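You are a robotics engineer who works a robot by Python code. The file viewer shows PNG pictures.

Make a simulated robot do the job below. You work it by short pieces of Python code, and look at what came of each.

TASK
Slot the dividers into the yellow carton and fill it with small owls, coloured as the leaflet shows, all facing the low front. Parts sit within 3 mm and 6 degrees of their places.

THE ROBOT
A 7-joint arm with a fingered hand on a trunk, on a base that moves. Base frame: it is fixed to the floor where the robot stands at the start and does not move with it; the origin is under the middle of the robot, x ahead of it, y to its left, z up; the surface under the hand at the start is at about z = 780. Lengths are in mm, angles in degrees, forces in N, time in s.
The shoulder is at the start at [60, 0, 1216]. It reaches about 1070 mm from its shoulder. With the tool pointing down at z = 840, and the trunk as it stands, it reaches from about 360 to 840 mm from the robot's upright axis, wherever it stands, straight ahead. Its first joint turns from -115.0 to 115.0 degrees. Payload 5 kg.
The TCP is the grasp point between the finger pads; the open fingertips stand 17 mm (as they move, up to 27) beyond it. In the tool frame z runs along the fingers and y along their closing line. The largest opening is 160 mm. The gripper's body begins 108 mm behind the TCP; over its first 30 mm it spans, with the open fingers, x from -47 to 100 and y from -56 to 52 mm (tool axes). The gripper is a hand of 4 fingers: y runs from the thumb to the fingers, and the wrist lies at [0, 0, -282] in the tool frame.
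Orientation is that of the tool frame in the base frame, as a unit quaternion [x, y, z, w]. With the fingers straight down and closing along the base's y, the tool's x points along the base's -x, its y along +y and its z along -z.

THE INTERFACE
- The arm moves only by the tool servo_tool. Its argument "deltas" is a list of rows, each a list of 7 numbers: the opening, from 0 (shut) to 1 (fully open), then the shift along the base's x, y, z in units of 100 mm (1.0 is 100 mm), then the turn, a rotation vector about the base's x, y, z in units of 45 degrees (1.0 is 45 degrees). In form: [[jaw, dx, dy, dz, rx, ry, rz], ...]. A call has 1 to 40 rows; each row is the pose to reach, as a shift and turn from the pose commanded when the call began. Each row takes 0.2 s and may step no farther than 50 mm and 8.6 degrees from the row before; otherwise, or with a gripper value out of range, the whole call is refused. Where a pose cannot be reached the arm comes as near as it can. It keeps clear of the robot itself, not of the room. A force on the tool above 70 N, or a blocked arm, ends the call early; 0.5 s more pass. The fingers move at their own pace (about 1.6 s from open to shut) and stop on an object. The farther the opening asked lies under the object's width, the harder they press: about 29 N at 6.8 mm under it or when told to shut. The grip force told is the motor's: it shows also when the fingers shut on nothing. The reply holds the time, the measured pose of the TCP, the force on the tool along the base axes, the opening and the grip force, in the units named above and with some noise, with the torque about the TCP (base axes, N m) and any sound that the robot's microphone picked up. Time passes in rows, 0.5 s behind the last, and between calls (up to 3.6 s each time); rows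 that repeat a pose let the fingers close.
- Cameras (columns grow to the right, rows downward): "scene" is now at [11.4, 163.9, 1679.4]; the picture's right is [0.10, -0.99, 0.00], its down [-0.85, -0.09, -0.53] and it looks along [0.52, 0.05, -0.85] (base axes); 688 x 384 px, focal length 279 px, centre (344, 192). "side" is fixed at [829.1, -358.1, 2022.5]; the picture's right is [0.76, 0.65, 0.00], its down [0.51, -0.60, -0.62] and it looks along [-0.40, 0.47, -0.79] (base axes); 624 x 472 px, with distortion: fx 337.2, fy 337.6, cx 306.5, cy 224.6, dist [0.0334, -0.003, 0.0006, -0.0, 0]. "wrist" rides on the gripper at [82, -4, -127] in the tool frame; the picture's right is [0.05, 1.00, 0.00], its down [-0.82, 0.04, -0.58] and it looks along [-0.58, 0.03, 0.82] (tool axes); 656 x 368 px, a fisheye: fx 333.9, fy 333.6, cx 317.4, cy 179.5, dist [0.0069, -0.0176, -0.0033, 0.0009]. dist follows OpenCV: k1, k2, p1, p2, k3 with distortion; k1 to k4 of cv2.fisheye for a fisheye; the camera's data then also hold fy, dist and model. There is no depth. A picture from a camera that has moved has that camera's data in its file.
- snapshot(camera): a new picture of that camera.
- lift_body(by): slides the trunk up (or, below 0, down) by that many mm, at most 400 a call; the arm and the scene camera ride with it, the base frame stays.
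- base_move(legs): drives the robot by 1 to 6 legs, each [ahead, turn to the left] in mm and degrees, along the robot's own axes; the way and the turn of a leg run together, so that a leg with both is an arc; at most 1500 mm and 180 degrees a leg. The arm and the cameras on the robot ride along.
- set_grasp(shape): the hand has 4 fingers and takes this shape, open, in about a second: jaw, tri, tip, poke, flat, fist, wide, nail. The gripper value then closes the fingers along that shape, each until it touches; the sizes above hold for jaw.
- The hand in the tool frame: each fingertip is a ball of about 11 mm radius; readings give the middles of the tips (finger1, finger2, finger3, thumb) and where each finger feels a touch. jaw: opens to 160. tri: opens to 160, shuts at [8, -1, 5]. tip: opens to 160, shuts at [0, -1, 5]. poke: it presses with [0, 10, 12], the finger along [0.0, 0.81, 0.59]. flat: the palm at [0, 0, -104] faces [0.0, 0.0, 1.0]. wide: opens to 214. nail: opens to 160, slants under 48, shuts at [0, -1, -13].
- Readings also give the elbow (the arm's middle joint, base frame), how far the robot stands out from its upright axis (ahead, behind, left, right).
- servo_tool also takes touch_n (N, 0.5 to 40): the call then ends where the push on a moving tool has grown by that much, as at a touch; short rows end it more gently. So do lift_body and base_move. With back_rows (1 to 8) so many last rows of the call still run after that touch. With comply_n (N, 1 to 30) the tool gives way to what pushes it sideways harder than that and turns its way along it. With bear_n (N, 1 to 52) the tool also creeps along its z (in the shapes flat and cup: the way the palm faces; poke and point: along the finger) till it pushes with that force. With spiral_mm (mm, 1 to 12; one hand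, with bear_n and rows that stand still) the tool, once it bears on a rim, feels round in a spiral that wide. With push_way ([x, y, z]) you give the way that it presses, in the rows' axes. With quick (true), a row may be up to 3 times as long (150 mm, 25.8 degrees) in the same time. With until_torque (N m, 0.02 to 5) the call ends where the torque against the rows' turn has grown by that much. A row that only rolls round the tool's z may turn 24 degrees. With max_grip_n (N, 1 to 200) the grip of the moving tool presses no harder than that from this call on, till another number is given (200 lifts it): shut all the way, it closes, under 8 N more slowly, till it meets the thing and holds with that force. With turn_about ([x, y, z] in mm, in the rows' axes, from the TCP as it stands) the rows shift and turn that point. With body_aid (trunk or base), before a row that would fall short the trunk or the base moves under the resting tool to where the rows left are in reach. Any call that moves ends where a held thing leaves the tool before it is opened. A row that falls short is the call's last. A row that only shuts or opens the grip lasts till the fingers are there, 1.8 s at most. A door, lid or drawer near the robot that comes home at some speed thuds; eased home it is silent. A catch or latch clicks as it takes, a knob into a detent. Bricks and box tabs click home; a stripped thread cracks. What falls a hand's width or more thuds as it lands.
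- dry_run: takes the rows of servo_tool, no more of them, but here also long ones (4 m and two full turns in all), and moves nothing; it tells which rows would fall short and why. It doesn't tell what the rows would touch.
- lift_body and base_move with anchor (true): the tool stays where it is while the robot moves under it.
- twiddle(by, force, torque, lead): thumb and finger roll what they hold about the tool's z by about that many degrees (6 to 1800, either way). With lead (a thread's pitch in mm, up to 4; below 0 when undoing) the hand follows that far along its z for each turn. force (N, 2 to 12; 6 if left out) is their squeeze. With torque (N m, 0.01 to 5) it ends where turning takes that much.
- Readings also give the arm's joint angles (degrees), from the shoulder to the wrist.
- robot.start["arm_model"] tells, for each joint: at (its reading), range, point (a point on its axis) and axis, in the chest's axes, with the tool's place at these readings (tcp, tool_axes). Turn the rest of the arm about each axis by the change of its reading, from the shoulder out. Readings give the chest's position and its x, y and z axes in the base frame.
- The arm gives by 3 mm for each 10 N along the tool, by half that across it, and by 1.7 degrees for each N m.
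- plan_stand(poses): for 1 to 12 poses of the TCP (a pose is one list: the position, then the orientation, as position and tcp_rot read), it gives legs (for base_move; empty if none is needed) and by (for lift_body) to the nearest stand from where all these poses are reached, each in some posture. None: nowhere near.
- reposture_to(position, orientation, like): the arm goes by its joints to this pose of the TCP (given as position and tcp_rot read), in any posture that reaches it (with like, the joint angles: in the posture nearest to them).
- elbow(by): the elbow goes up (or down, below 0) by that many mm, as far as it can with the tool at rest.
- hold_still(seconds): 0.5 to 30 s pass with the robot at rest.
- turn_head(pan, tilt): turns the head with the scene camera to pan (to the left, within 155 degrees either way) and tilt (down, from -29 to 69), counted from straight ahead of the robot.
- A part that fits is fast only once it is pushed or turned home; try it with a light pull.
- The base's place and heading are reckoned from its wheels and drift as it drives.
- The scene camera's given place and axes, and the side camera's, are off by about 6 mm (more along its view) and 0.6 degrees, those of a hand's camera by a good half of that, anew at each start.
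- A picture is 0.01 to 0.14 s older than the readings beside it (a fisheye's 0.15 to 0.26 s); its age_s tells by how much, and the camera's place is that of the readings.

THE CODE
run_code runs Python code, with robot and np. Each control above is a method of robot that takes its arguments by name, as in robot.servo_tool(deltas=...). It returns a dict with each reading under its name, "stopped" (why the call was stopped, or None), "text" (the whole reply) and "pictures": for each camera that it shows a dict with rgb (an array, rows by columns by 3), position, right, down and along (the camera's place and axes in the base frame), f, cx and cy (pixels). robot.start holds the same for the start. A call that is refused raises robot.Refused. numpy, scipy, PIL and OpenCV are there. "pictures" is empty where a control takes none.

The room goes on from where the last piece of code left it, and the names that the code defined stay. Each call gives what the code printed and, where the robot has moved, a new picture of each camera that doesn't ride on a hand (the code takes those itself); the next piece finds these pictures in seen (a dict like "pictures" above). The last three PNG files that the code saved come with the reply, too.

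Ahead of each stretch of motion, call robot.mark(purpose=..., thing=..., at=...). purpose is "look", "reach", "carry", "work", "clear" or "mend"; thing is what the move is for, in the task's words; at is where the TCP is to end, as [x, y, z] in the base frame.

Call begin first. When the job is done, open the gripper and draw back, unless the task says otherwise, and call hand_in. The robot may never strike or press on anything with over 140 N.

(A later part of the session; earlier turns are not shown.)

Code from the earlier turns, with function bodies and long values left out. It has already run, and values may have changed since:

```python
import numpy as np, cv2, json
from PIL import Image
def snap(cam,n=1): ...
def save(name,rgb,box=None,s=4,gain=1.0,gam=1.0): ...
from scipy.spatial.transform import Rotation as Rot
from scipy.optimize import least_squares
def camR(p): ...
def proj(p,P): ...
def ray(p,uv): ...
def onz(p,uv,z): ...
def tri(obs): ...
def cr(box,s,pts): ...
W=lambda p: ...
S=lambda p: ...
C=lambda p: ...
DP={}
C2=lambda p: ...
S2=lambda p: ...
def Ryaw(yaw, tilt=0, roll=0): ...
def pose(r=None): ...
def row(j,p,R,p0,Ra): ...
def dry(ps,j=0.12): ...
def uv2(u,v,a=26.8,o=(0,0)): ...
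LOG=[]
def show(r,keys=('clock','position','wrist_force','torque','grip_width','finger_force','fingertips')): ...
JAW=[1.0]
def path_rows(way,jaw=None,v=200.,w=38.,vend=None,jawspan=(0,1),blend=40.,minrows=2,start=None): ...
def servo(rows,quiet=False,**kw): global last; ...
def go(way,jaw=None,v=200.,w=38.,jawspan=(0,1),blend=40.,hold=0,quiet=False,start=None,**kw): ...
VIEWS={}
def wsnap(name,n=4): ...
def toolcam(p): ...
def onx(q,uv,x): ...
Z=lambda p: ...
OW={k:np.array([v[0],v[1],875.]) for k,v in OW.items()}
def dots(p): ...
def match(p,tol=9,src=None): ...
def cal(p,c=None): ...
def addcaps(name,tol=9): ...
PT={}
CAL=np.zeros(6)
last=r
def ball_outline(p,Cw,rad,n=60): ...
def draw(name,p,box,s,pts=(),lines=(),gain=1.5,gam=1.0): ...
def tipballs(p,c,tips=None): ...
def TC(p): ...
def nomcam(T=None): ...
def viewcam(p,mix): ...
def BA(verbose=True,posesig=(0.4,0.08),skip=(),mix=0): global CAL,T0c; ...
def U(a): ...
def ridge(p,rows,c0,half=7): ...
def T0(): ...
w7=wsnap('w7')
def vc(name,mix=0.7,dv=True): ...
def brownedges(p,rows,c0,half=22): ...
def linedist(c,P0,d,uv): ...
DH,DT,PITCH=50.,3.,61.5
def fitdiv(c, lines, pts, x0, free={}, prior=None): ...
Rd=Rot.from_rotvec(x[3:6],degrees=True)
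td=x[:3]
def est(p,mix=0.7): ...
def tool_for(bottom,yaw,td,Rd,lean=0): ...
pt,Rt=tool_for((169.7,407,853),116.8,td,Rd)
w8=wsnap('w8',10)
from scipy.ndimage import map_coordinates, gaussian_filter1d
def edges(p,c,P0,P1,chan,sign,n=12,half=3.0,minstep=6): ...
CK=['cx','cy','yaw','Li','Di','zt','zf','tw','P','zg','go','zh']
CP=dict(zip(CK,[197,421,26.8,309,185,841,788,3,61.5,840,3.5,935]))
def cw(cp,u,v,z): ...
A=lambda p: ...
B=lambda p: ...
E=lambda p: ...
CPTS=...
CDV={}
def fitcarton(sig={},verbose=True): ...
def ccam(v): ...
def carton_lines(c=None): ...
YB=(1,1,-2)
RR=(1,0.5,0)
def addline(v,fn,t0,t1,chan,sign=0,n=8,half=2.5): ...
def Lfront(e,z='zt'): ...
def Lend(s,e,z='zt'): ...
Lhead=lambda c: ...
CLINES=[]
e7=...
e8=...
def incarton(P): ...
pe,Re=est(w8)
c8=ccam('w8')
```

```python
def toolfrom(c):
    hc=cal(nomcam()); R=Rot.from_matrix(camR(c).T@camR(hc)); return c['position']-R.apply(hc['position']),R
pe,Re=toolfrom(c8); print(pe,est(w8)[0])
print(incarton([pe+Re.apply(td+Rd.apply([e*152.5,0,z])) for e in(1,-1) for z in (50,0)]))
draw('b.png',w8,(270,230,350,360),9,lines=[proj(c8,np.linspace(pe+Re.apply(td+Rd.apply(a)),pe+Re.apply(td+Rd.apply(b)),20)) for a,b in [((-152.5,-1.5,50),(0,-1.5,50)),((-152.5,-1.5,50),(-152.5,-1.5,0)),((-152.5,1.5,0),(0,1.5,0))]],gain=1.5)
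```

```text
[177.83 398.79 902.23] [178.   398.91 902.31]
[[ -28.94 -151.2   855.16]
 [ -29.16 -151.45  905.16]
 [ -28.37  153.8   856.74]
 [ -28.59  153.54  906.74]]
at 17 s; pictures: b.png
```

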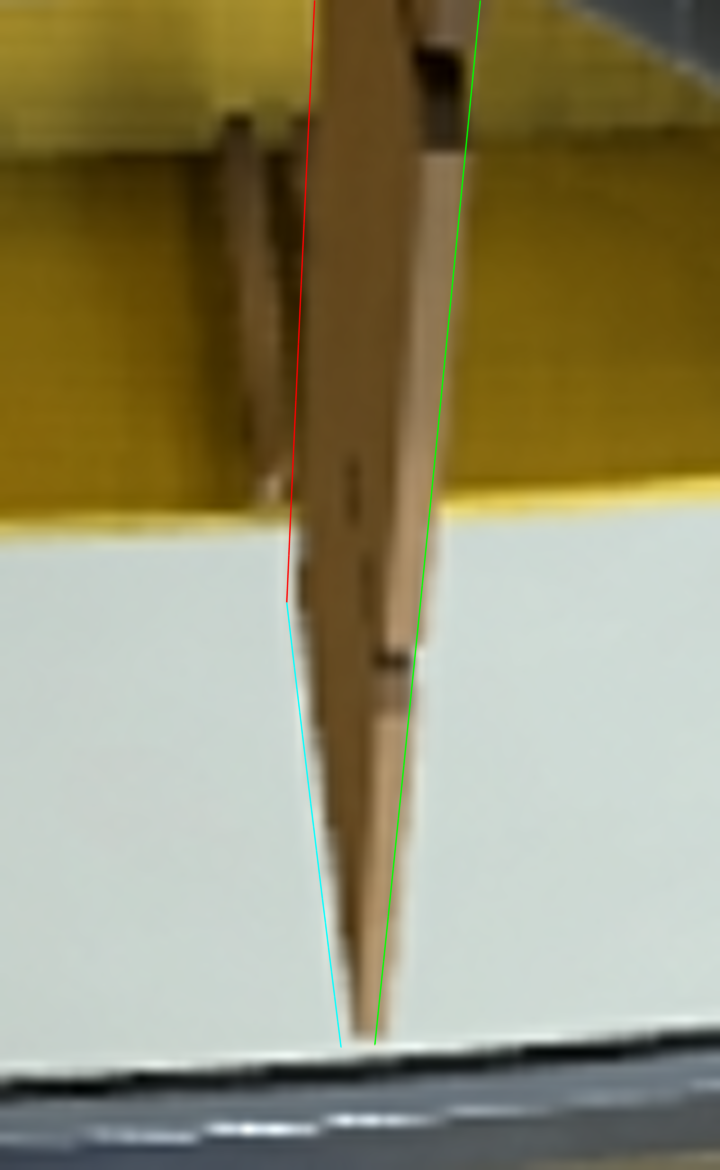

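```python
DL=305.
def autodiv(p,td,Rd,L=305.,slots=True,spans=None,dbg=None,prior=None):
    hc=cal(nomcam()); x0=np.r_[td,Rd.as_rotvec(degrees=True)]
    GY=(0,1,0); BR=(1,1,1)
    for it,half in enumerate((3.0,1.75)):
        R=Rot.from_rotvec(x0[3:6],degrees=True); t=x0[:3]; Wd=lambda x,y,z:t+R.apply([x-t[0],y,z])
        xe=t[0]-L/2
        sp=spans or {'b':[(62,25),(-50,xe+8)],'r':[(66,45),(-62,xe+5)],'l':[(66,25),(-25,xe+25)]}
        eb=np.vstack([edges(p,hc,Wd(a,-1.5,DH),Wd(b,-1.5,DH),GY,0,10,half) for a,b in sp['b']])
        er=np.vstack([edges(p,hc,Wd(a,1.5,0),Wd(b,1.5,0),(1,0,-1.0),0,10,half) for a,b in sp['r']])
        el=np.vstack([edges(p,hc,Wd(a,-1.5,0),Wd(b,-1.5,0),(0,0,1),-1,10,half,2) for a,b in sp['l']])
        pts=[]
        def along(xd,sign):
            P=t+R.apply([xd,0,0]); e=edges(p,hc,P-R.apply([0,0.1,0]),P+R.apply([0,0.1,0]),(1,0.5,-0.5),sign,1,2.5,3)
            return e
        ms=[(xx+s*3.9,s) for xx in (PITCH/2,-PITCH/2,-1.5*PITCH) for s in(1,-1)] if slots else []
        for xd,s in ms+[(-L/2,1)]:
            if slots and xd<-90 and s==1 and xd>-100: continue
            e=along(xd,-s)
            if len(e): pts.append((xd,e[0]))
        def f(x):
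            R=Rot.from_rotvec(x[3:6],degrees=True); t=x[:3]; d=R.apply([1,0,0])
            r=[linedist(hc,t+R.apply([0,-1.5,DH]),d,eb)/0.4,linedist(hc,t+R.apply([0,1.5,0]),d,er)/0.4,linedist(hc,t+R.apply([0,-1.5,0]),d,el)/0.5]
            r.append([(proj(hc,t+R.apply([xd,0,0]))[0,1]-uv[1])/0.4 for xd,uv in pts])
            r.append([(x[2]-td[2])/1.5,(x[4]-Rd.as_rotvec(degrees=True)[1])/0.5])
            return np.concatenate(r)
        s=least_squares(f,x0,loss='cauchy'); x0=s.x
    print('div fit',x0,'n',len(eb),len(er),len(el),len(pts),'med',np.median(abs(s.fun)).round(2),'pt res',s.fun[-2-len(pts):-2])
    t,R=x0[:3],Rot.from_rotvec(x0[3:6],degrees=True)
    if dbg:
        ln=[proj(hc,np.linspace(t+R.apply(a),t+R.apply(b),30)) for a,b in [((-L/2,-1.5,DH),(L/2,-1.5,DH)),((-L/2,-1.5,DH),(-L/2,-1.5,0)),((-L/2,1.5,0),(L/2,1.5,0))]]
        ps=[eb,er,el]+([np.array([q[1] for q in pts])] if pts else [])
        Image.fromarray(np.hstack([draw(None,p,(285,0,365,184),6,pts=ps,lines=ln),draw(None,p,(275,184,355,368),6,pts=ps,lines=ln)])).save(dbg)
    return t,R
td7,Rd7=autodiv(w7,td,Rd)
td8,Rd8=autodiv(w8,td,Rd,dbg='a.png')
def corners(pe,Re,t,R,L=305.): return incarton([pe+Re.apply(t+R.apply([e*L/2,0,z])) for z in (DH,0) for e in(1,-1)])
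print(corners(pe,Re,td8,Rd8))
```

```text
div fit [-13.74   1.49  -2.42   7.33  -0.89   0.16] n 19 20 18 6 med 0.56 pt res [ 0.04  1.11 -1.72  0.11 -1.19  0.2 ]
div fit [-11.93   1.35  -3.87   7.15  -0.77  -0.15] n 19 19 20 7 med 0.46 pt res [ 0.41 -5.51 -0.23 -2.86  1.16  0.18 -0.78]
[[ -28.02 -151.15  854.46]
 [ -28.98  153.83  857.95]
 [ -28.51 -151.72  904.46]
 [ -29.47  153.26  907.94]]
at 17 s; pictures: a.png
```

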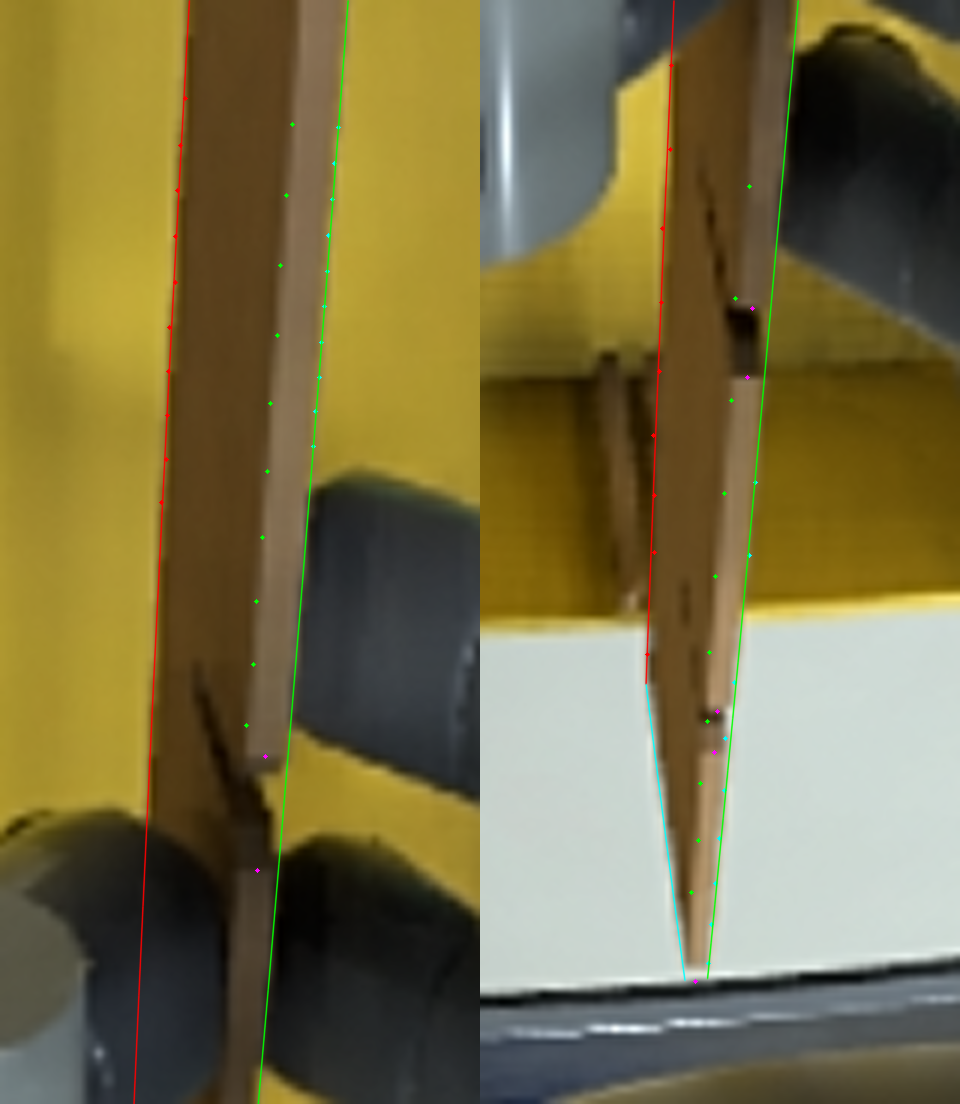

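```python
def rel(du,dv,dz,j=0,rot=(0,0,0)):
    """row from carton-frame shift; rot in degrees about carton u, v, z"""
    a=CP['yaw']; d=du*U(a)+dv*U(a+90)+[0,0,dz]; w=rot[0]*U(a)+rot[1]*U(a+90)+[0,0,rot[2]]
    return [j]+list(d/100)+list(w/45)
def cf(r):
    a=CP['yaw']; M=np.array([U(a),U(a+90),[0,0,1]])
    print('  carton frame: tcp',incarton(r['position'])[0],'F',M@np.array(r.get('mean force',r['wrist_force'])),'T',M@np.array(r['torque']))
du,dv,rot=-2.1,-1.3,(-0.35,0,0)
zs=[-2,-5,-8,-11,-14,-18,-23,-28,-33,-38,-43,-48,-53,-58,-62,-65]
rows=[rel(du*min(1,(i+1)/2),dv*min(1,(i+1)/2),z,0,np.array(rot)*min(1,(i+1)/2)) for i,z in enumerate(zs)]
robot.mark(purpose='carry',thing='first long divider',at=[176,397,840])
r=servo(rows,touch_n=4); cf(r)
w9=wsnap('w9',6); save('a.png',w9['rgb'],None,2,1.3)
```

```text
stopped: stopped in row 16: the force on the tool changed by as much as was asked; the commanded pose now lies on the row's line, as far along as the tool got | ypr [116.82, 0.55, 6.8] | {'clock': 21.3, 'position': [175.9, 397.0, 838.0], 'wrist_force': [-0.3, -0.2, 1.4], 'torque': [0.02, 0.06, 0.01], 'grip_width': 0.0, 'finger_force': 29.0, 'fingertips': [[29.8, 10.4, 6.6], [-1.4, 9.6, 5.7], [-29.7, 10.0, 6.4], [0.0, -10.3, 2.7]]}
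    ['touch: [[30.2, 1.1, 4.6], [-0.8, 2.1, 5.3], [-29.8, 2.8, 5.3], [-0.1, -0.8, 4.1]]']
  carton frame: tcp [-30.61 -11.89 838.  ] F [-0.36 -0.04  1.4 ] T [0.04 0.04 0.01]
at 21 s; pictures: scene, side, a.png
```

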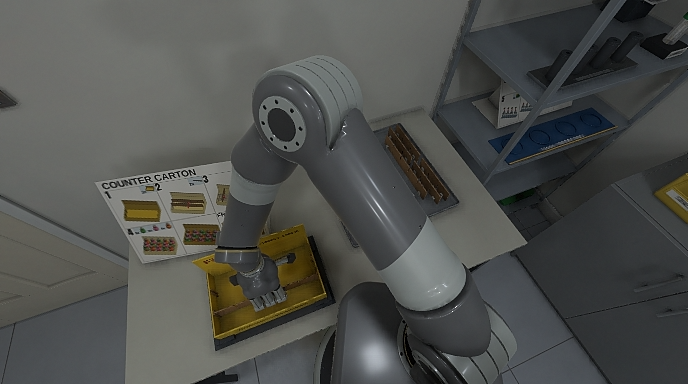

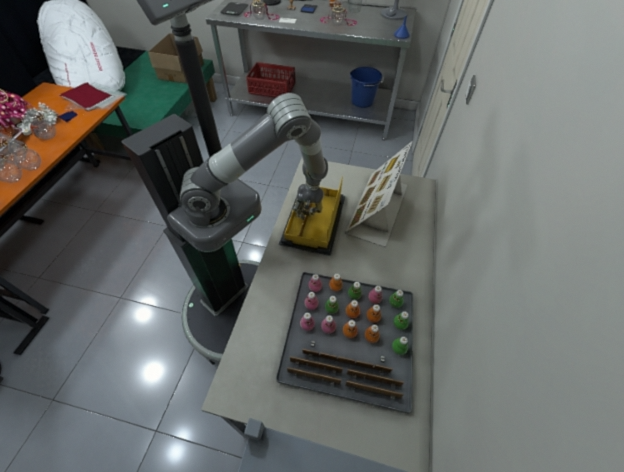

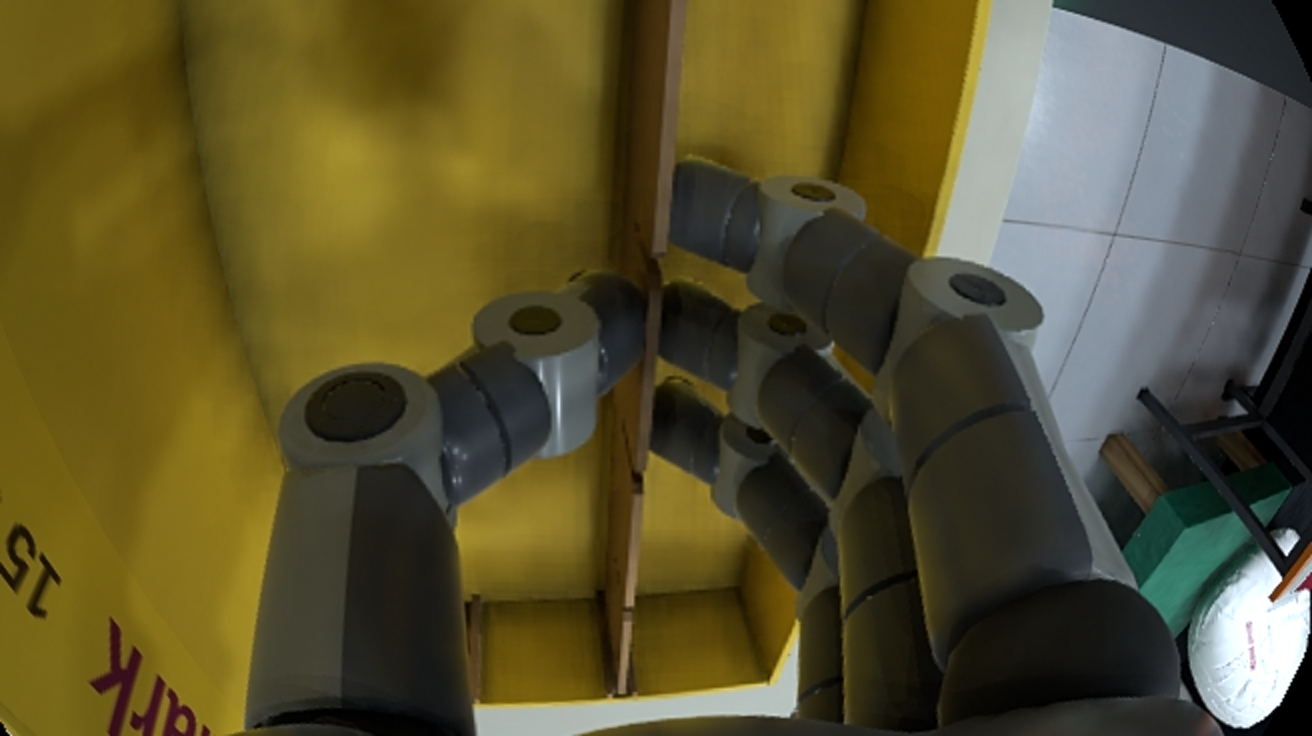

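```python
sc=snap('scene',4); save('a.png',sc['rgb'],(195,225,340,350),9,1.6)
save('b.png',w9['rgb'],(225,285,405,365),8,2.0)
```

```text
at 21 s; pictures: a.png, b.png
```

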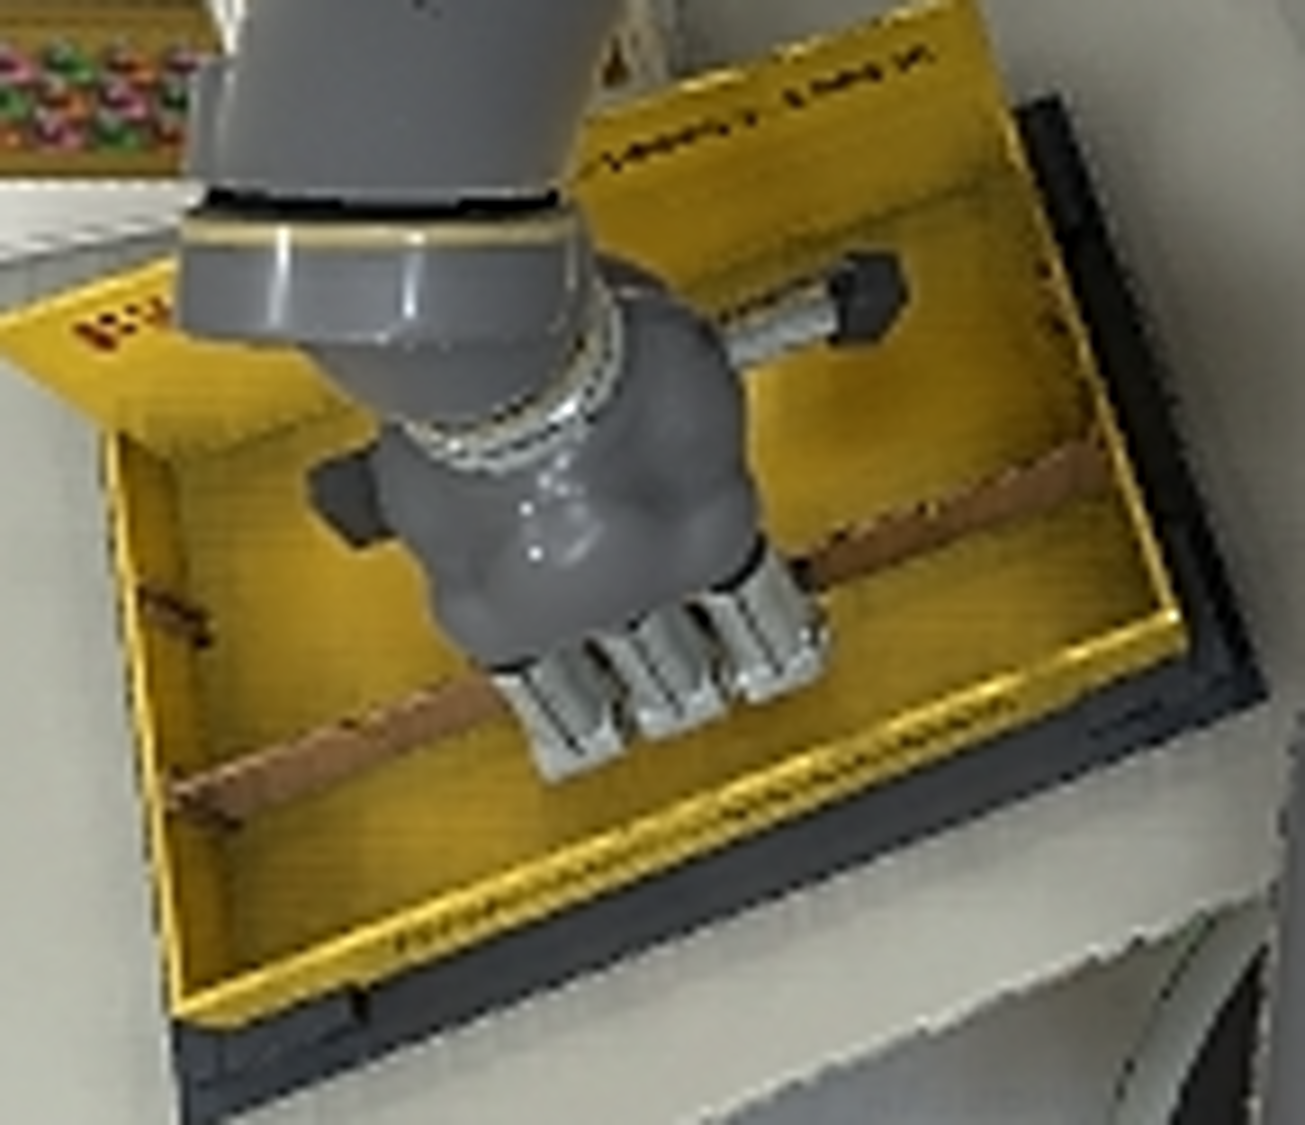

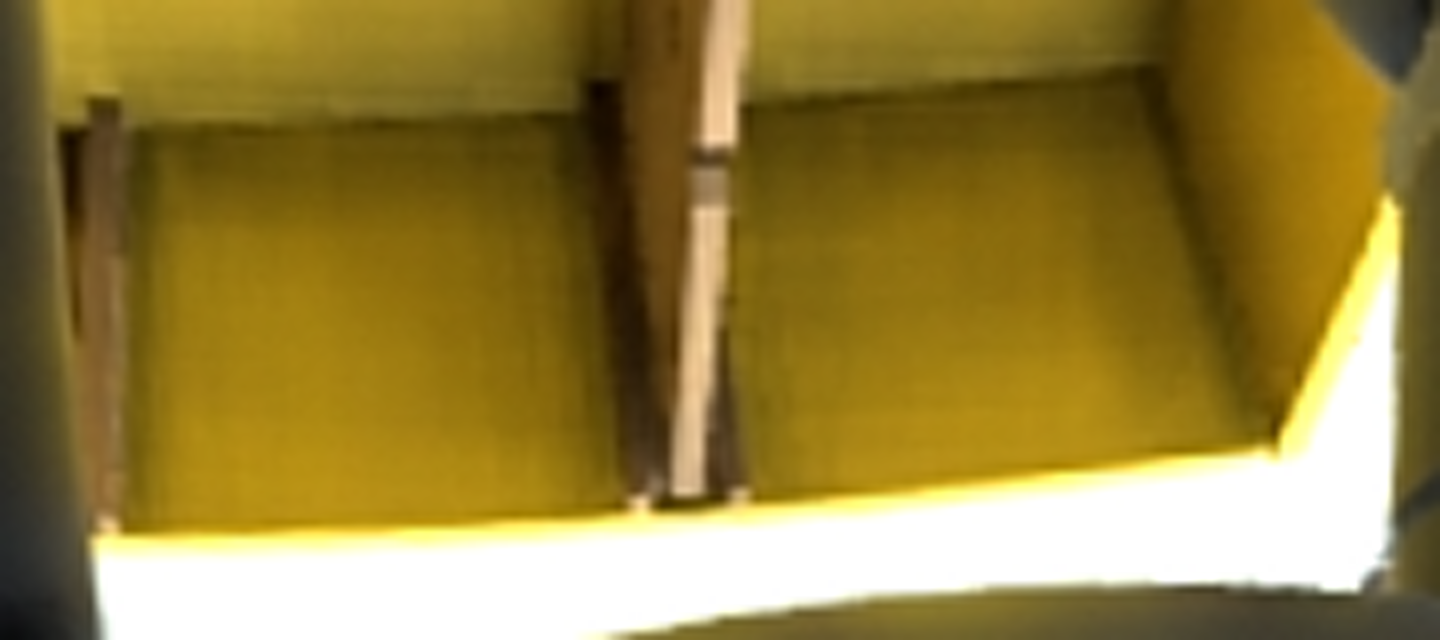

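```python
F=lambda p:cr((225,285),8,p)
CPTS+=[('w9',lambda c:(c['P']/2-c['go'],c['Li']/2-2.5,c['zg']),F((107,526)),0.5),('w9',lambda c:(-c['P']/2+c['go'],c['Li']/2-2.5,c['zg']),F((641,503)),0.5),('w9',lambda c:(-c['P']/2-c['go'],c['Li']/2-2.5,c['zg']),F((738,495)),0.5),
 ('w9',lambda c:(-c['Di']/2,c['Li']/2,c['zt']),F((1279,447)),0.6),('w9',lambda c:(c['P']/2-3.4,c['Li']/2-5,c['zf']),F((105,100)),0.6),('w9',lambda c:(-c['P']/2+3.4,c['Li']/2-5,c['zf']),F((600,83)),0.6)]
CLINES+=[('w9',Lend(1,0,'zf'),F([(200,127),(500,114),(800,95),(1100,72)])),('w9',Lend(1,0),F([(200,533),(500,519),(850,492),(1200,453)]))]
CLINES=[l for i,l in enumerate(CLINES) if i not in (0,10,11)]
addline('w9',Lfront(1),0.33,0.5,YB,1,half=4)
fitcarton({'w7':(1.2,0.15)})
CMD=[np.array([176.1,397.0,838.0]),pose()[1]]
def servo(rows,quiet=False,**kw):
    global last
    r=robot.servo_tool(deltas=[[float(x) for x in rw] for rw in rows],**kw); last=r; LOG.append(r['text'])
    p,R=pose(r); rw=np.array(rows[-1],float)
    if r['stopped']:
        # nearest point on the rows' line
        A_=np.vstack([np.zeros(7),rows]); tt=np.linspace(0,len(rows),40*len(rows)); D_=np.stack([np.interp(tt,np.arange(len(A_)),A_[:,k]) for k in range(7)],1)
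        rw=D_[np.linalg.norm(CMD[0]+100*D_[:,1:4]-p,axis=1).argmin()]
    CMD[0]=CMD[0]+100*rw[1:4]; CMD[1]=Rot.from_rotvec(45*rw[4:7],degrees=True)*CMD[1]
    JAW[0]=rows[-1][0] if not r['stopped'] else rows[min(len(rows)-1,max(0,int(np.linalg.norm(np.array(rows)[:,1:4]-rw[1:4],axis=1).argmin())))][0]
    if not quiet or r['stopped']:
        show(r); print('   read-cmd',p-CMD[0],(R*CMD[1].inv()).as_rotvec(degrees=True))
    return r
def go(way,jaw=None,v=200.,w=38.,jawspan=(0,1),blend=40.,hold=0,quiet=False,pre=(),**kw):
    j0=JAW[0]
    if len(pre): JAW[0]=pre[-1][0]
    rows=list(pre)+path_rows(way,jaw,v,w,jawspan=jawspan,blend=blend,start=tuple(CMD)); JAW[0]=j0
    rows+= [rows[-1]]*hold
    return servo(rows,quiet=quiet,**kw)
g2=(PT['L2n']+PT['L2f'])/2-11*U(29.1)-0.2*U(119.1); print(g2)
Rg=Ryaw(29.1,0,-6.5)
robot.mark(purpose='clear',thing='first long divider',at=[176,397,890])
j=8/160
r=go([((176.1,397,880),CMD[1])],v=120,pre=[[j,0,0,0,0,0,0]]*2)
robot.mark(purpose='reach',thing='second long divider',at=[g2[0],g2[1],831])
r=go([((190,380,925),Ryaw(112,0,-6.5)),((450,190,945),Ryaw(66,0,-6.5)),((g2[0],g2[1],915),Rg),((g2[0],g2[1],853),Rg)],v=230,w=38,blend=30,hold=3)
w10=wsnap('w10',6); save('a.png',w10['rgb'],None,2,1.5)
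```

```text
cost 29.5 {'cx': (197.56, 0.58), 'cy': (421.16, 0.75), 'yaw': (26.77, 0.09), 'Li': (308.11, 1.37), 'Di': (183.81, 0.92), 'zt': (843.69, 0.87), 'zf': (792.57, 1.11), 'tw': (3.76, 0.13), 'P': (61.57, 0.19), 'zg': (843.42, 0.89), 'go': (4.51, 0.17), 'zh': (937.01, 1.02)}
w7 [-0.61  0.32 -0.82 -0.08  0.09 -0.12]
w8 [ 0.22 -0.42  0.34  0.06  0.07  0.04]
w9 [-0.14  0.37 -0.24 -0.06 -0.02  0.05]
[[0.4, 0.2], [-0.1, 0.2], [-0.7, 0.8], [-1.4, 1.2], [-0.2, 0.6], [0.2, 0.6], [0.0, -0.0], [0.9, -1.2], [0.0, 0.5], [-0.1, 0.5], [-0.1, 0.4], [-0.7, -0.3], [-0.3, -0.3], [0.4, -0.1], [-0.4, 0.5], [0.2, -0.5], [1.1, -1.1], [0.3, -1.1], [0.1, -0.5], [-1.4, -0.2], [-0.6, -0.5], [0.0, 0.0], [1.1, -0.1]]
[(-0.2, 0.1, 8), (0.1, 0.2, 8), (0.3, 0.3, 8), (-0.3, 0.4, 7), (0.2, 0.6, 8), (0.2, 0.5, 8), (-0.3, 0.3, 8), (-0.2, 0.4, 8), (0.0, 0.1, 8), (-0.3, 0.4, 8), (-0.0, 0.4, 8), (-0.1, 0.3, 8), (-0.2, 0.2, 8), (0.0, 0.3, 8), (0.7, 0.5, 8), (-0.4, 0.5, 4), (1.1, 0.6, 4), (-0.1, 0.7, 4)]
[690.4   -4.78 834.85]
stopped: None | ypr [116.82, 0.55, 6.8] | {'clock': 23.6, 'position': [177.5, 396.5, 878.7], 'wrist_force': [0.1, 0.1, -0.3], 'torque': [0.0, 0.04, 0.0], 'grip_width': 9.8, 'finger_force': 0.1, 'fingertips': [[29.9, 13.8, 6.2], [0.6, 14.2, 6.5], [-30.5, 14.5, 5.6], [0.4, -17.2, 4.2]]}
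   read-cmd [ 1.4 -0.5 -1.3] [0. 0. 0.]
stopped: None | ypr [29.25, 0.1, 6.43] | {'clock': 28.4, 'position': [689.9, -4.0, 852.9], 'wrist_force': [1.1, -0.4, -0.2], 'torque': [0.01, 0.05, -0.01], 'grip_width': 9.8, 'finger_force': 0.0, 'fingertips': [[29.9, 13.8, 6.2], [0.6, 14.2, 6.5], [-30.5, 14.5, 5.6], [0.4, -17.2, 4.2]]}
   read-cmd [-0.5   0.78 -0.1 ] [-0.11  0.05  0.15]
at 28 s; pictures: scene, side, a.png
```

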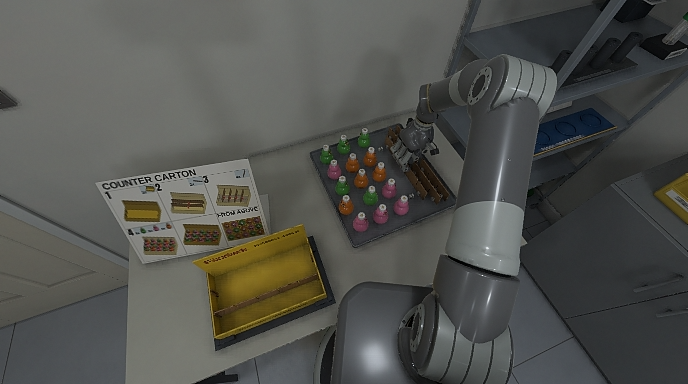

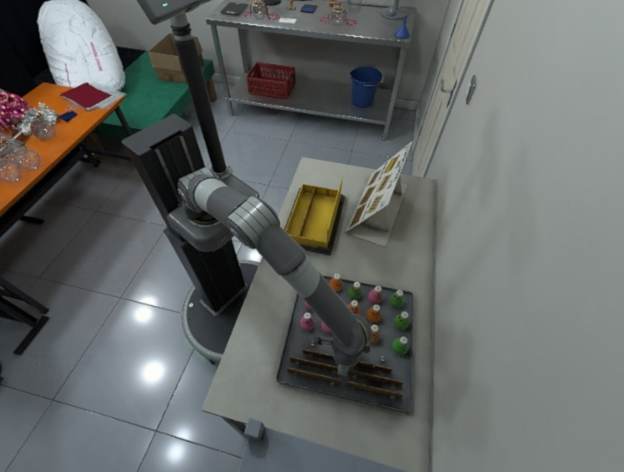

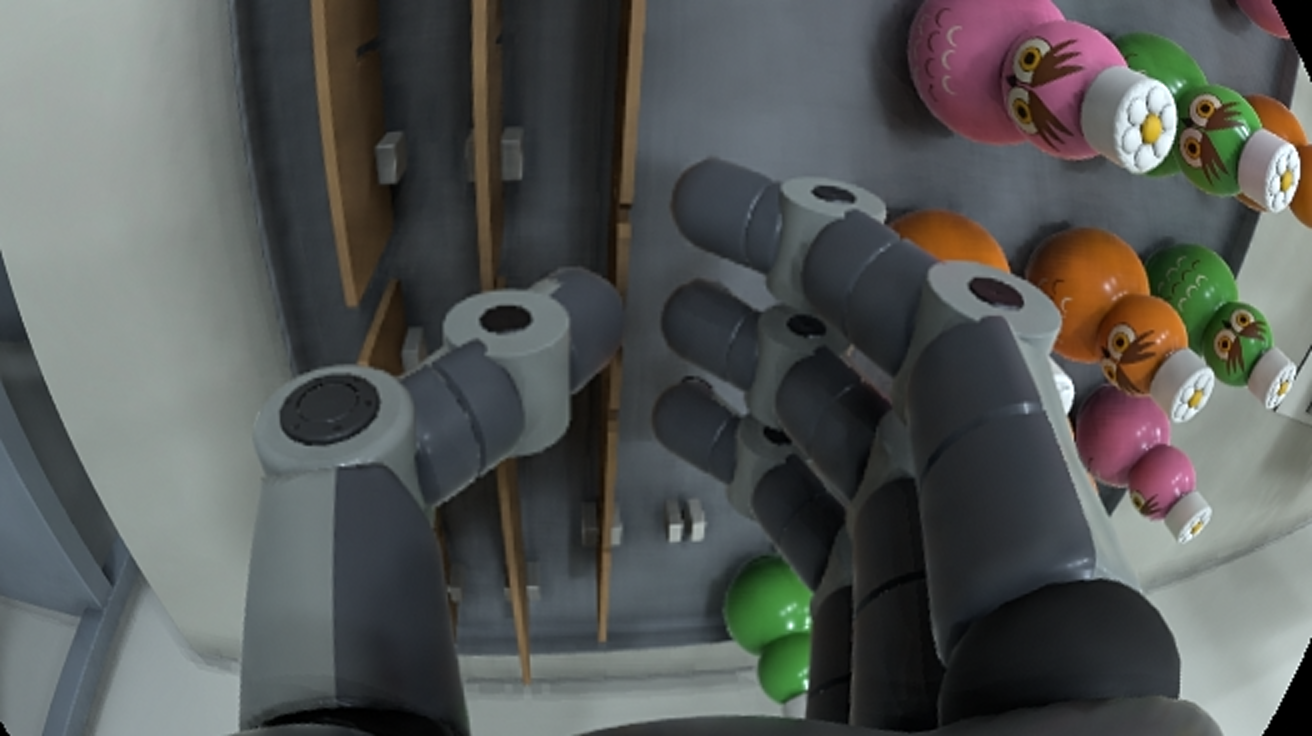

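```python
for k in PT:
    if k in OW: OW[k]=PT[k].copy()
m=addcaps('w10',8); c10=vc('w10',dv=False)
for k,d in m.items(): print(k,d[:2]-proj(c10,OW[k])[0])
uv=ridge(w10,[10,40,70,90,130,250,280,310],lambda r:319-r*0.058,5)
P=onz(c10,uv,834.5); pe,Re=est(w10)
print(np.c_[(P-pe)@U(29.1),(P-pe)@U(119.1)])
print(pe,CMD[0],TC(w10)[0])
draw('a.png',w10,(140,0,380,368),3.4,lines=[proj(c10,np.linspace(PT['L2n'],PT['L2f'],30)),proj(c10,np.linspace(DP['S1n'],PT['S1f'],30)),proj(c10,np.linspace(PT['L2n']-[0,0,50],PT['L2f']-[0,0,50],30))])
```

```text
r0c2 [-0.61  0.11]
r1c1 [-0.92 -0.18]
r1c2 [-0.91 -0.19]
r2c1 [-1.22 -0.39]
[[-67.43  -3.75]
 [-53.97  -3.76]
 [-40.06  -3.83]
 [-30.39  -3.8 ]
 [ -9.68  -3.86]
 [ 74.53  -4.13]
 [105.87  -4.1 ]
 [145.42  -4.21]]
[689.94  -3.72 853.03] [690.4   -4.78 853.  ] [  81.3    -3.75 -128.38]
at 28 s; pictures: a.png
```

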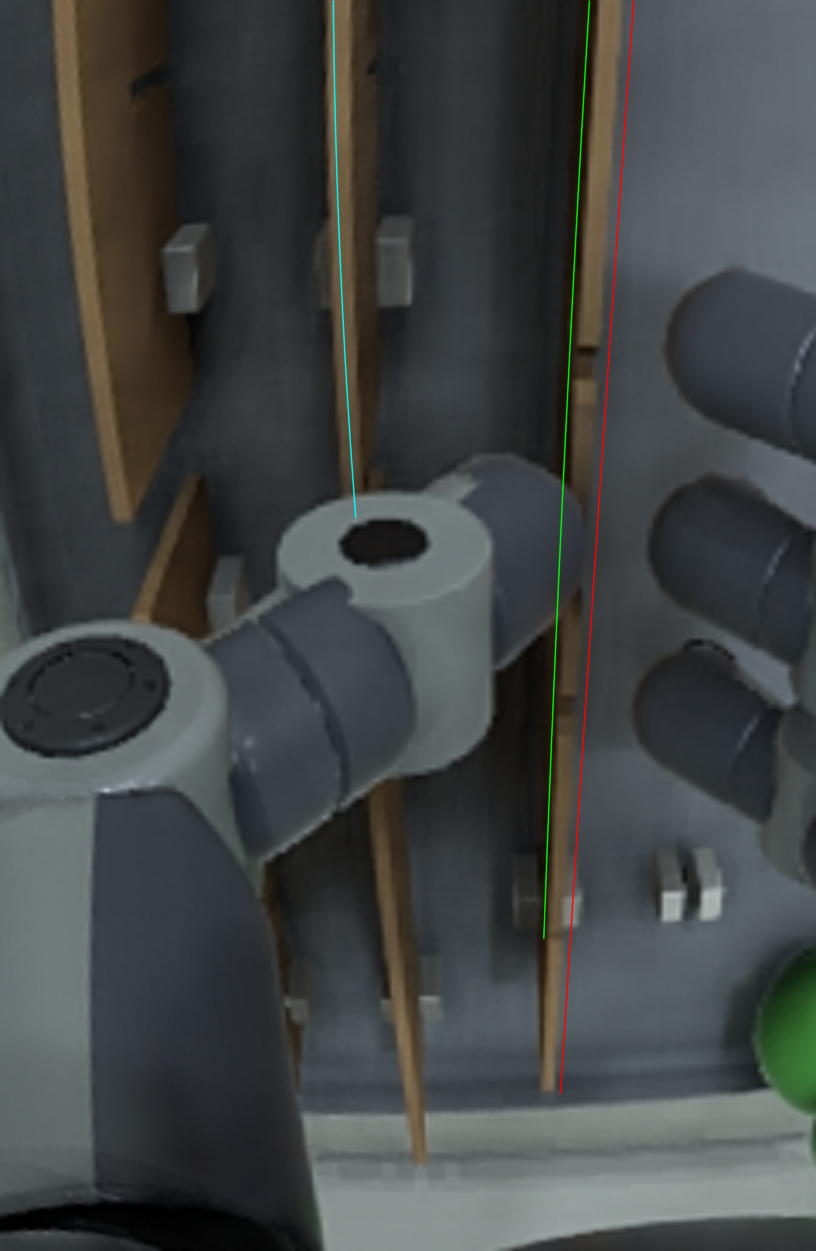

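```python
def relT(du,dv,dz,j=0,a=29.1):
    return [j]+list((du*U(a)+dv*U(a+90)+[0,0,dz])/100)+[0,0,0]
j=8/160;j2=5/160
rows=[relT(0,-1.5,-4,j),relT(0,-2.3,-9,j),relT(0,-2.0,-14,j),relT(0,-1.2,-18,j2),relT(0,-0.7,-21,j2),relT(0,-0.7,-22.2,j2)]
r=servo(rows,touch_n=5)
if not r['stopped']: r=servo([[0]*7]*3)
w11=wsnap('w11',6); save('a.png',w11['rgb'],None,2,1.5)
```

```text
stopped: None | ypr [29.24, 0.02, 6.29] | {'clock': 30.1, 'position': [689.8, -4.8, 831.3], 'wrist_force': [-1.0, 1.4, 2.9], 'torque': [-0.1, -0.06, 0.0], 'grip_width': 4.7, 'finger_force': 0.0, 'fingertips': [[30.3, 13.1, 5.9], [0.2, 12.9, 6.0], [-30.3, 13.2, 5.2], [0.4, -13.2, 3.8]]}
    ['touch: [-, -, -, [-0.4, -37.9, -6.5]]']
   read-cmd [-0.94  0.59  0.5 ] [-0.2  -0.09  0.14]
stopped: None | ypr [29.25, 0.1, 6.43] | {'clock': 31.3, 'position': [689.3, -5.6, 830.7], 'wrist_force': [1.2, 0.6, 0.1], 'torque': [-0.01, 0.05, 0.0], 'grip_width': 0.1, 'finger_force': 29.1, 'fingertips': [[30.6, 8.9, 6.1], [-0.1, 9.6, 6.3], [-29.4, 9.0, 6.2], [0.4, -11.7, 3.7]]}
    ['touch: [[30.4, 1.6, 4.1], [0.4, 0.9, 4.6], [-30.1, 1.5, 5.2], [0.2, -1.7, 5.5]]']
   read-cmd [-1.44 -0.21 -0.1 ] [-0.11  0.05  0.15]
at 31 s; pictures: scene, side, a.png
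```

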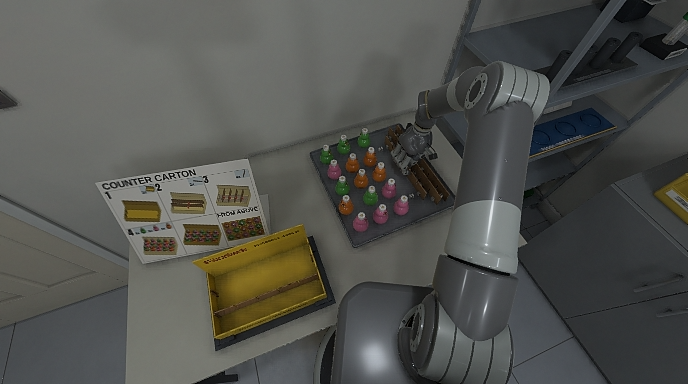

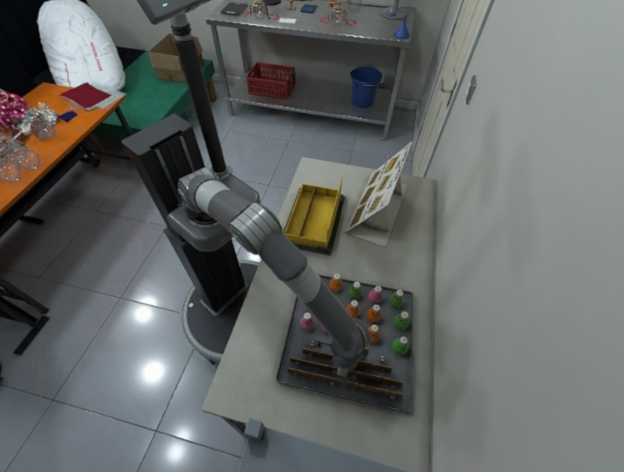

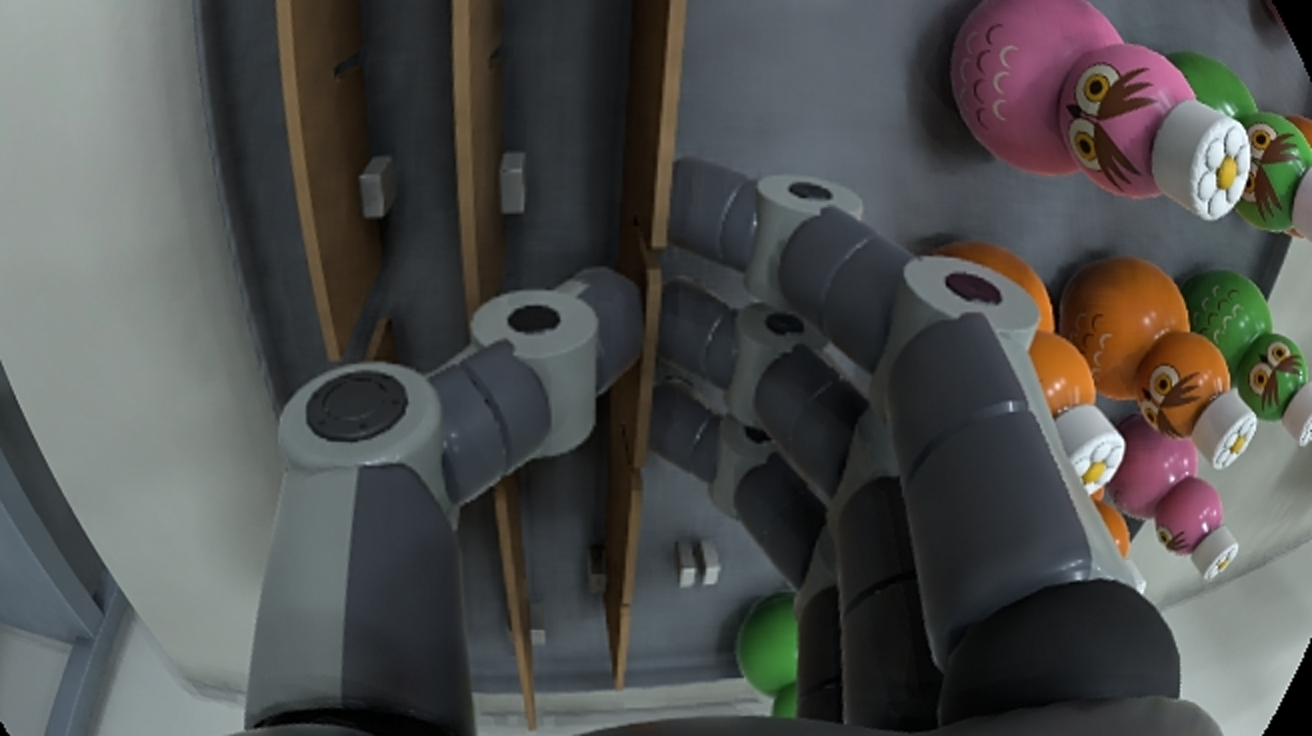

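```python
hc=cal(nomcam())
for uv,x in [((810,190),41.5),((972,288),41.5),((1037,315),41.5),((534,319),13),((356,407),14),((280,425),14)]: print(uv,onx(hc,Z(uv),x))
def handspheres(o):
    os_=[0,17,77,160]
    Fj=np.array([[(9.5,6),(31.5,-14),(49,-48)],[(19,6),(38,-15),(53,-50)],[(47,5.5),(58,-22),(65,-59)],[(91,6),(82,-23),(72,-58)]])
    Tj=np.array([[(-11,3),(-23,-19),(-50,-48)],[(-21,4),(-31,-19),(-55,-50)],[(-53,4),(-57,-23),(-69,-60)],[(-93,4),(-81,-20),(-65,-55)]])
    ip=lambda J:np.array([[np.interp(o,os_,J[:,i,k]) for k in(0,1)] for i in range(3)])
    S_=[]
    def chain(x,J,rs):
        for i in range(3):
            for t in np.linspace(0,1,6): S_.append([x,*(J[i]*(1-t)+J[i+1]*t),rs[i]*(1-t)+rs[i+1]*t])
    for x in(-30,0,30): chain(x,np.vstack([ip(Fj),[42,-108]]),[11,12,13,14])
    chain(0,np.vstack([ip(Tj),[-42,-108]]),[13,14,15,15])
    for x in(-30,0,30):
        for y in(-36,0,34):
            for z in(-125,-150): S_.append([x,y,z,21])
    S_+=[[84,-4,-132,20],[-60,0,-135,15],[0,0,-200,45],[0,0,-282,55]]
    return np.array(S_,float)
def boxd(P,lo,hi):
    d=np.maximum(np.array(lo)-P,P-np.array(hi)); return np.linalg.norm(np.maximum(d,0),axis=1)+np.minimum(d.max(1),0)
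LF=incarton([[372.3,901.7,1037.6],[496.5,500.9,1039.6]]); print('leaflet top',LF)
def clearance(p,R,S_,skip=(),owls=None):
    Pw=p+R.apply(S_[:,:3]); P=incarton(Pw); D_,L_,t=CP['Di']/2,CP['Li']/2,CP['tw']; out={}
    out['header']=boxd(P,(D_,-L_-t,780),(D_+t,L_+t,CP['zh']))
    out['walls']=np.min([boxd(P,(-D_-t,-L_-t,780),(-D_,L_+t,CP['zt'])),boxd(P,(-D_,-L_-t,780),(D_,-L_,CP['zt'])),boxd(P,(-D_,L_,780),(D_,L_+t,CP['zt']))],0)
    out['leaflet']=boxd(P,(150,-90,780),(400,400,1045))
    for k,X in (OW if owls is None else owls).items():
        if k in skip: continue
        rr=np.hypot(*(Pw[:,:2]-X[:2]).T); dz=Pw[:,2]-X[2]
        cap=np.hypot(np.maximum(rr-11.5,0),np.maximum(np.maximum(dz+1.5,-20-dz),0))
        d=np.minimum(cap,np.minimum(np.hypot(rr,dz+32)-19,np.hypot(rr,dz+66)-27))
        out['owl']=np.minimum(out.get('owl',1e9),d)
    return {k:float((v-S_[:,3]).min()) for k,v in out.items()}
def pathclear(rows,S_,**kw):
    A_=np.vstack([[rows[0][0]]+[0]*6,rows]); best={}
    for t in np.linspace(0,len(rows),3*len(rows)+1):
        rw=np.array([np.interp(t,np.arange(len(A_)),A_[:,k]) for k in range(7)])
        c=clearance(CMD[0]+100*rw[1:4],Rot.from_rotvec(45*rw[4:7],degrees=True)*CMD[1],S_,**kw)
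        for k,v in c.items():
            if v<best.get(k,(1e9,))[0]: best[k]=(round(v,1),round(t,1))
    return best
def divspheres(t,R,L): return np.array([[*(t+R.apply([x,0,z])),1.5] for x in np.linspace(-L/2,L/2,25) for z in(0,25,50)])
td,Rd=np.array([-11.5,1.0,-3.8]),Rot.from_rotvec([7.0,-0.3,0],degrees=True)
yw=CP['yaw']-90
pt,Rt=tool_for(cw(CP,CP['P']/2,0,855),yw,td,Rd)
pa=cw(CP,24,-230,945)
way=[((CMD[0][0],CMD[0][1],945),CMD[1]),((520,70,960),Ryaw(-20,0,-7)),(pa,Rt),(pt+[0,0,18]-25*U(116.8),Rt),(pt,Rt)]
rows=path_rows(way,0,v=220,w=38,blend=25,start=tuple(CMD))
print(len(rows),pathclear(rows,handspheres(0)),pathclear(rows,divspheres(td,Rd,305)),robot.dry_run(deltas=rows)['text'])
print(clearance(pt-[0,0,63],Rt,handspheres(0)),clearance(pt-[0,0,63],Rt,handspheres(9)))
```

```text
(810, 190) [[ 41.5   28.41 -10.9 ]]
(972, 288) [[ 41.5   46.24 -46.52]]
(1037, 315) [[ 41.5   55.01 -53.18]]
(534, 319) [[ 13.   -23.07 -16.16]]
(356, 407) [[ 14.   -49.46 -47.26]]
(280, 425) [[ 14.   -61.47 -53.18]]
leaflet top [[ 372.44  350.34 1037.6 ]
 [ 302.81  -63.44 1039.6 ]]
24 {'header': (11.1, 24.0), 'walls': (72.2, 19.3), 'leaflet': (64.0, 24.0), 'owl': (42.5, 0.0)} {'header': (59.6, 23.0), 'walls': (9.9, 24.0), 'leaflet': (117.7, 23.0), 'owl': (27.8, 15.3)} every row is in reach
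fingertips at the last pose, as now bent (base frame): [[214.0, 476.0, 896.0], [228.0, 449.0, 896.0], [241.0, 423.0, 896.0], [210.0, 440.0, 896.0]]
{'header': 5.856666285425419, 'walls': 60.789059473114094, 'leaflet': 63.95313992342908, 'owl': 288.55443746857225} {'header': 3.8838413487002867, 'walls': 58.73605531606965, 'leaflet': 61.980314986703945, 'owl': 287.59207058604727}
at 31 s; pictures: scene, side
```

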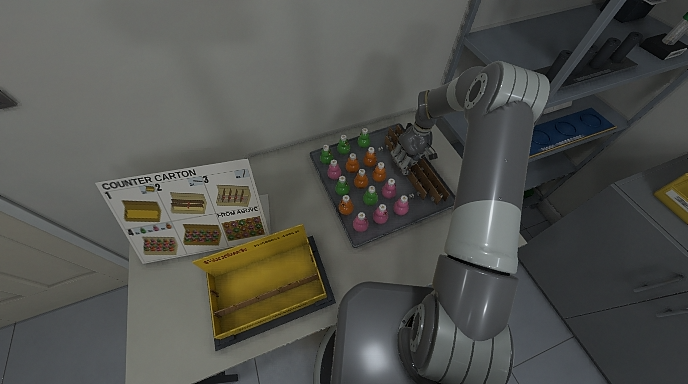

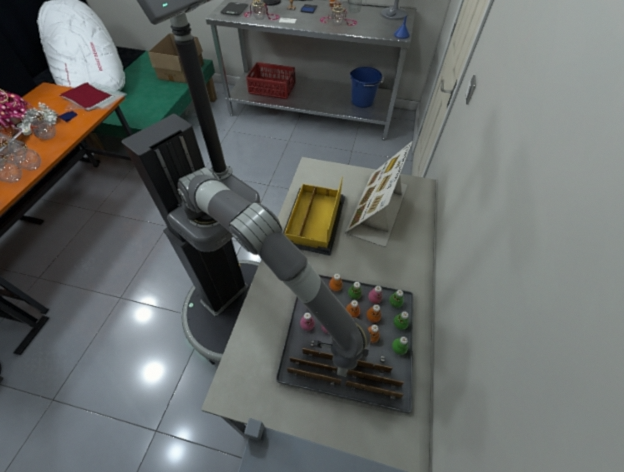

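```python
addcaps('w11',8)
robot.mark(purpose='carry',thing='second long divider',at=[pt[0],pt[1],838])
r=servo(rows+[rows[-1]]*3); print(r['joint angles'])
w12=wsnap('w12',10); save('a.png',w12['rgb'],None,2,1.3)
c12=vc('w12',dv=False)
draw('b.png',w12,(215,215,435,355),6,lines=[proj(c12,l) for l in carton_lines()],gain=1.5)
td12,Rd12=autodiv(w12,td,Rd,dbg='c.png')
```

```text
stopped: None | ypr [-63.03, 0.32, 6.66] | {'clock': 36.8, 'position': [219.6, 443.9, 901.0], 'wrist_force': [-0.5, 0.3, -0.2], 'torque': [-0.01, -0.04, 0.04], 'grip_width': 0.1, 'finger_force': 28.6, 'fingertips': [[30.6, 8.9, 6.1], [-0.1, 9.6, 6.3], [-29.4, 9.0, 6.2], [0.4, -11.7, 3.7]]}
    ['touch: [[29.5, 0.9, 4.5], [0.1, 1.4, 5.2], [-30.6, 1.4, 4.3], [-0.4, -1.4, 5.2]]']
   read-cmd [ 0.21 -1.17 -0.17] [-0.13  0.31  0.18]
[-78.1, 33.2, -6.0, 121.7, -9.8, 23.6, 43.9]
div fit [-10.49   1.11  -4.79   6.98  -0.27  -0.11] n 20 20 17 6 med 0.41 pt res [ 0.09  0.28 -2.15  0.11 -0.54  0.38]
at 37 s; pictures: scene, side, a.png, b.png, c.png
```

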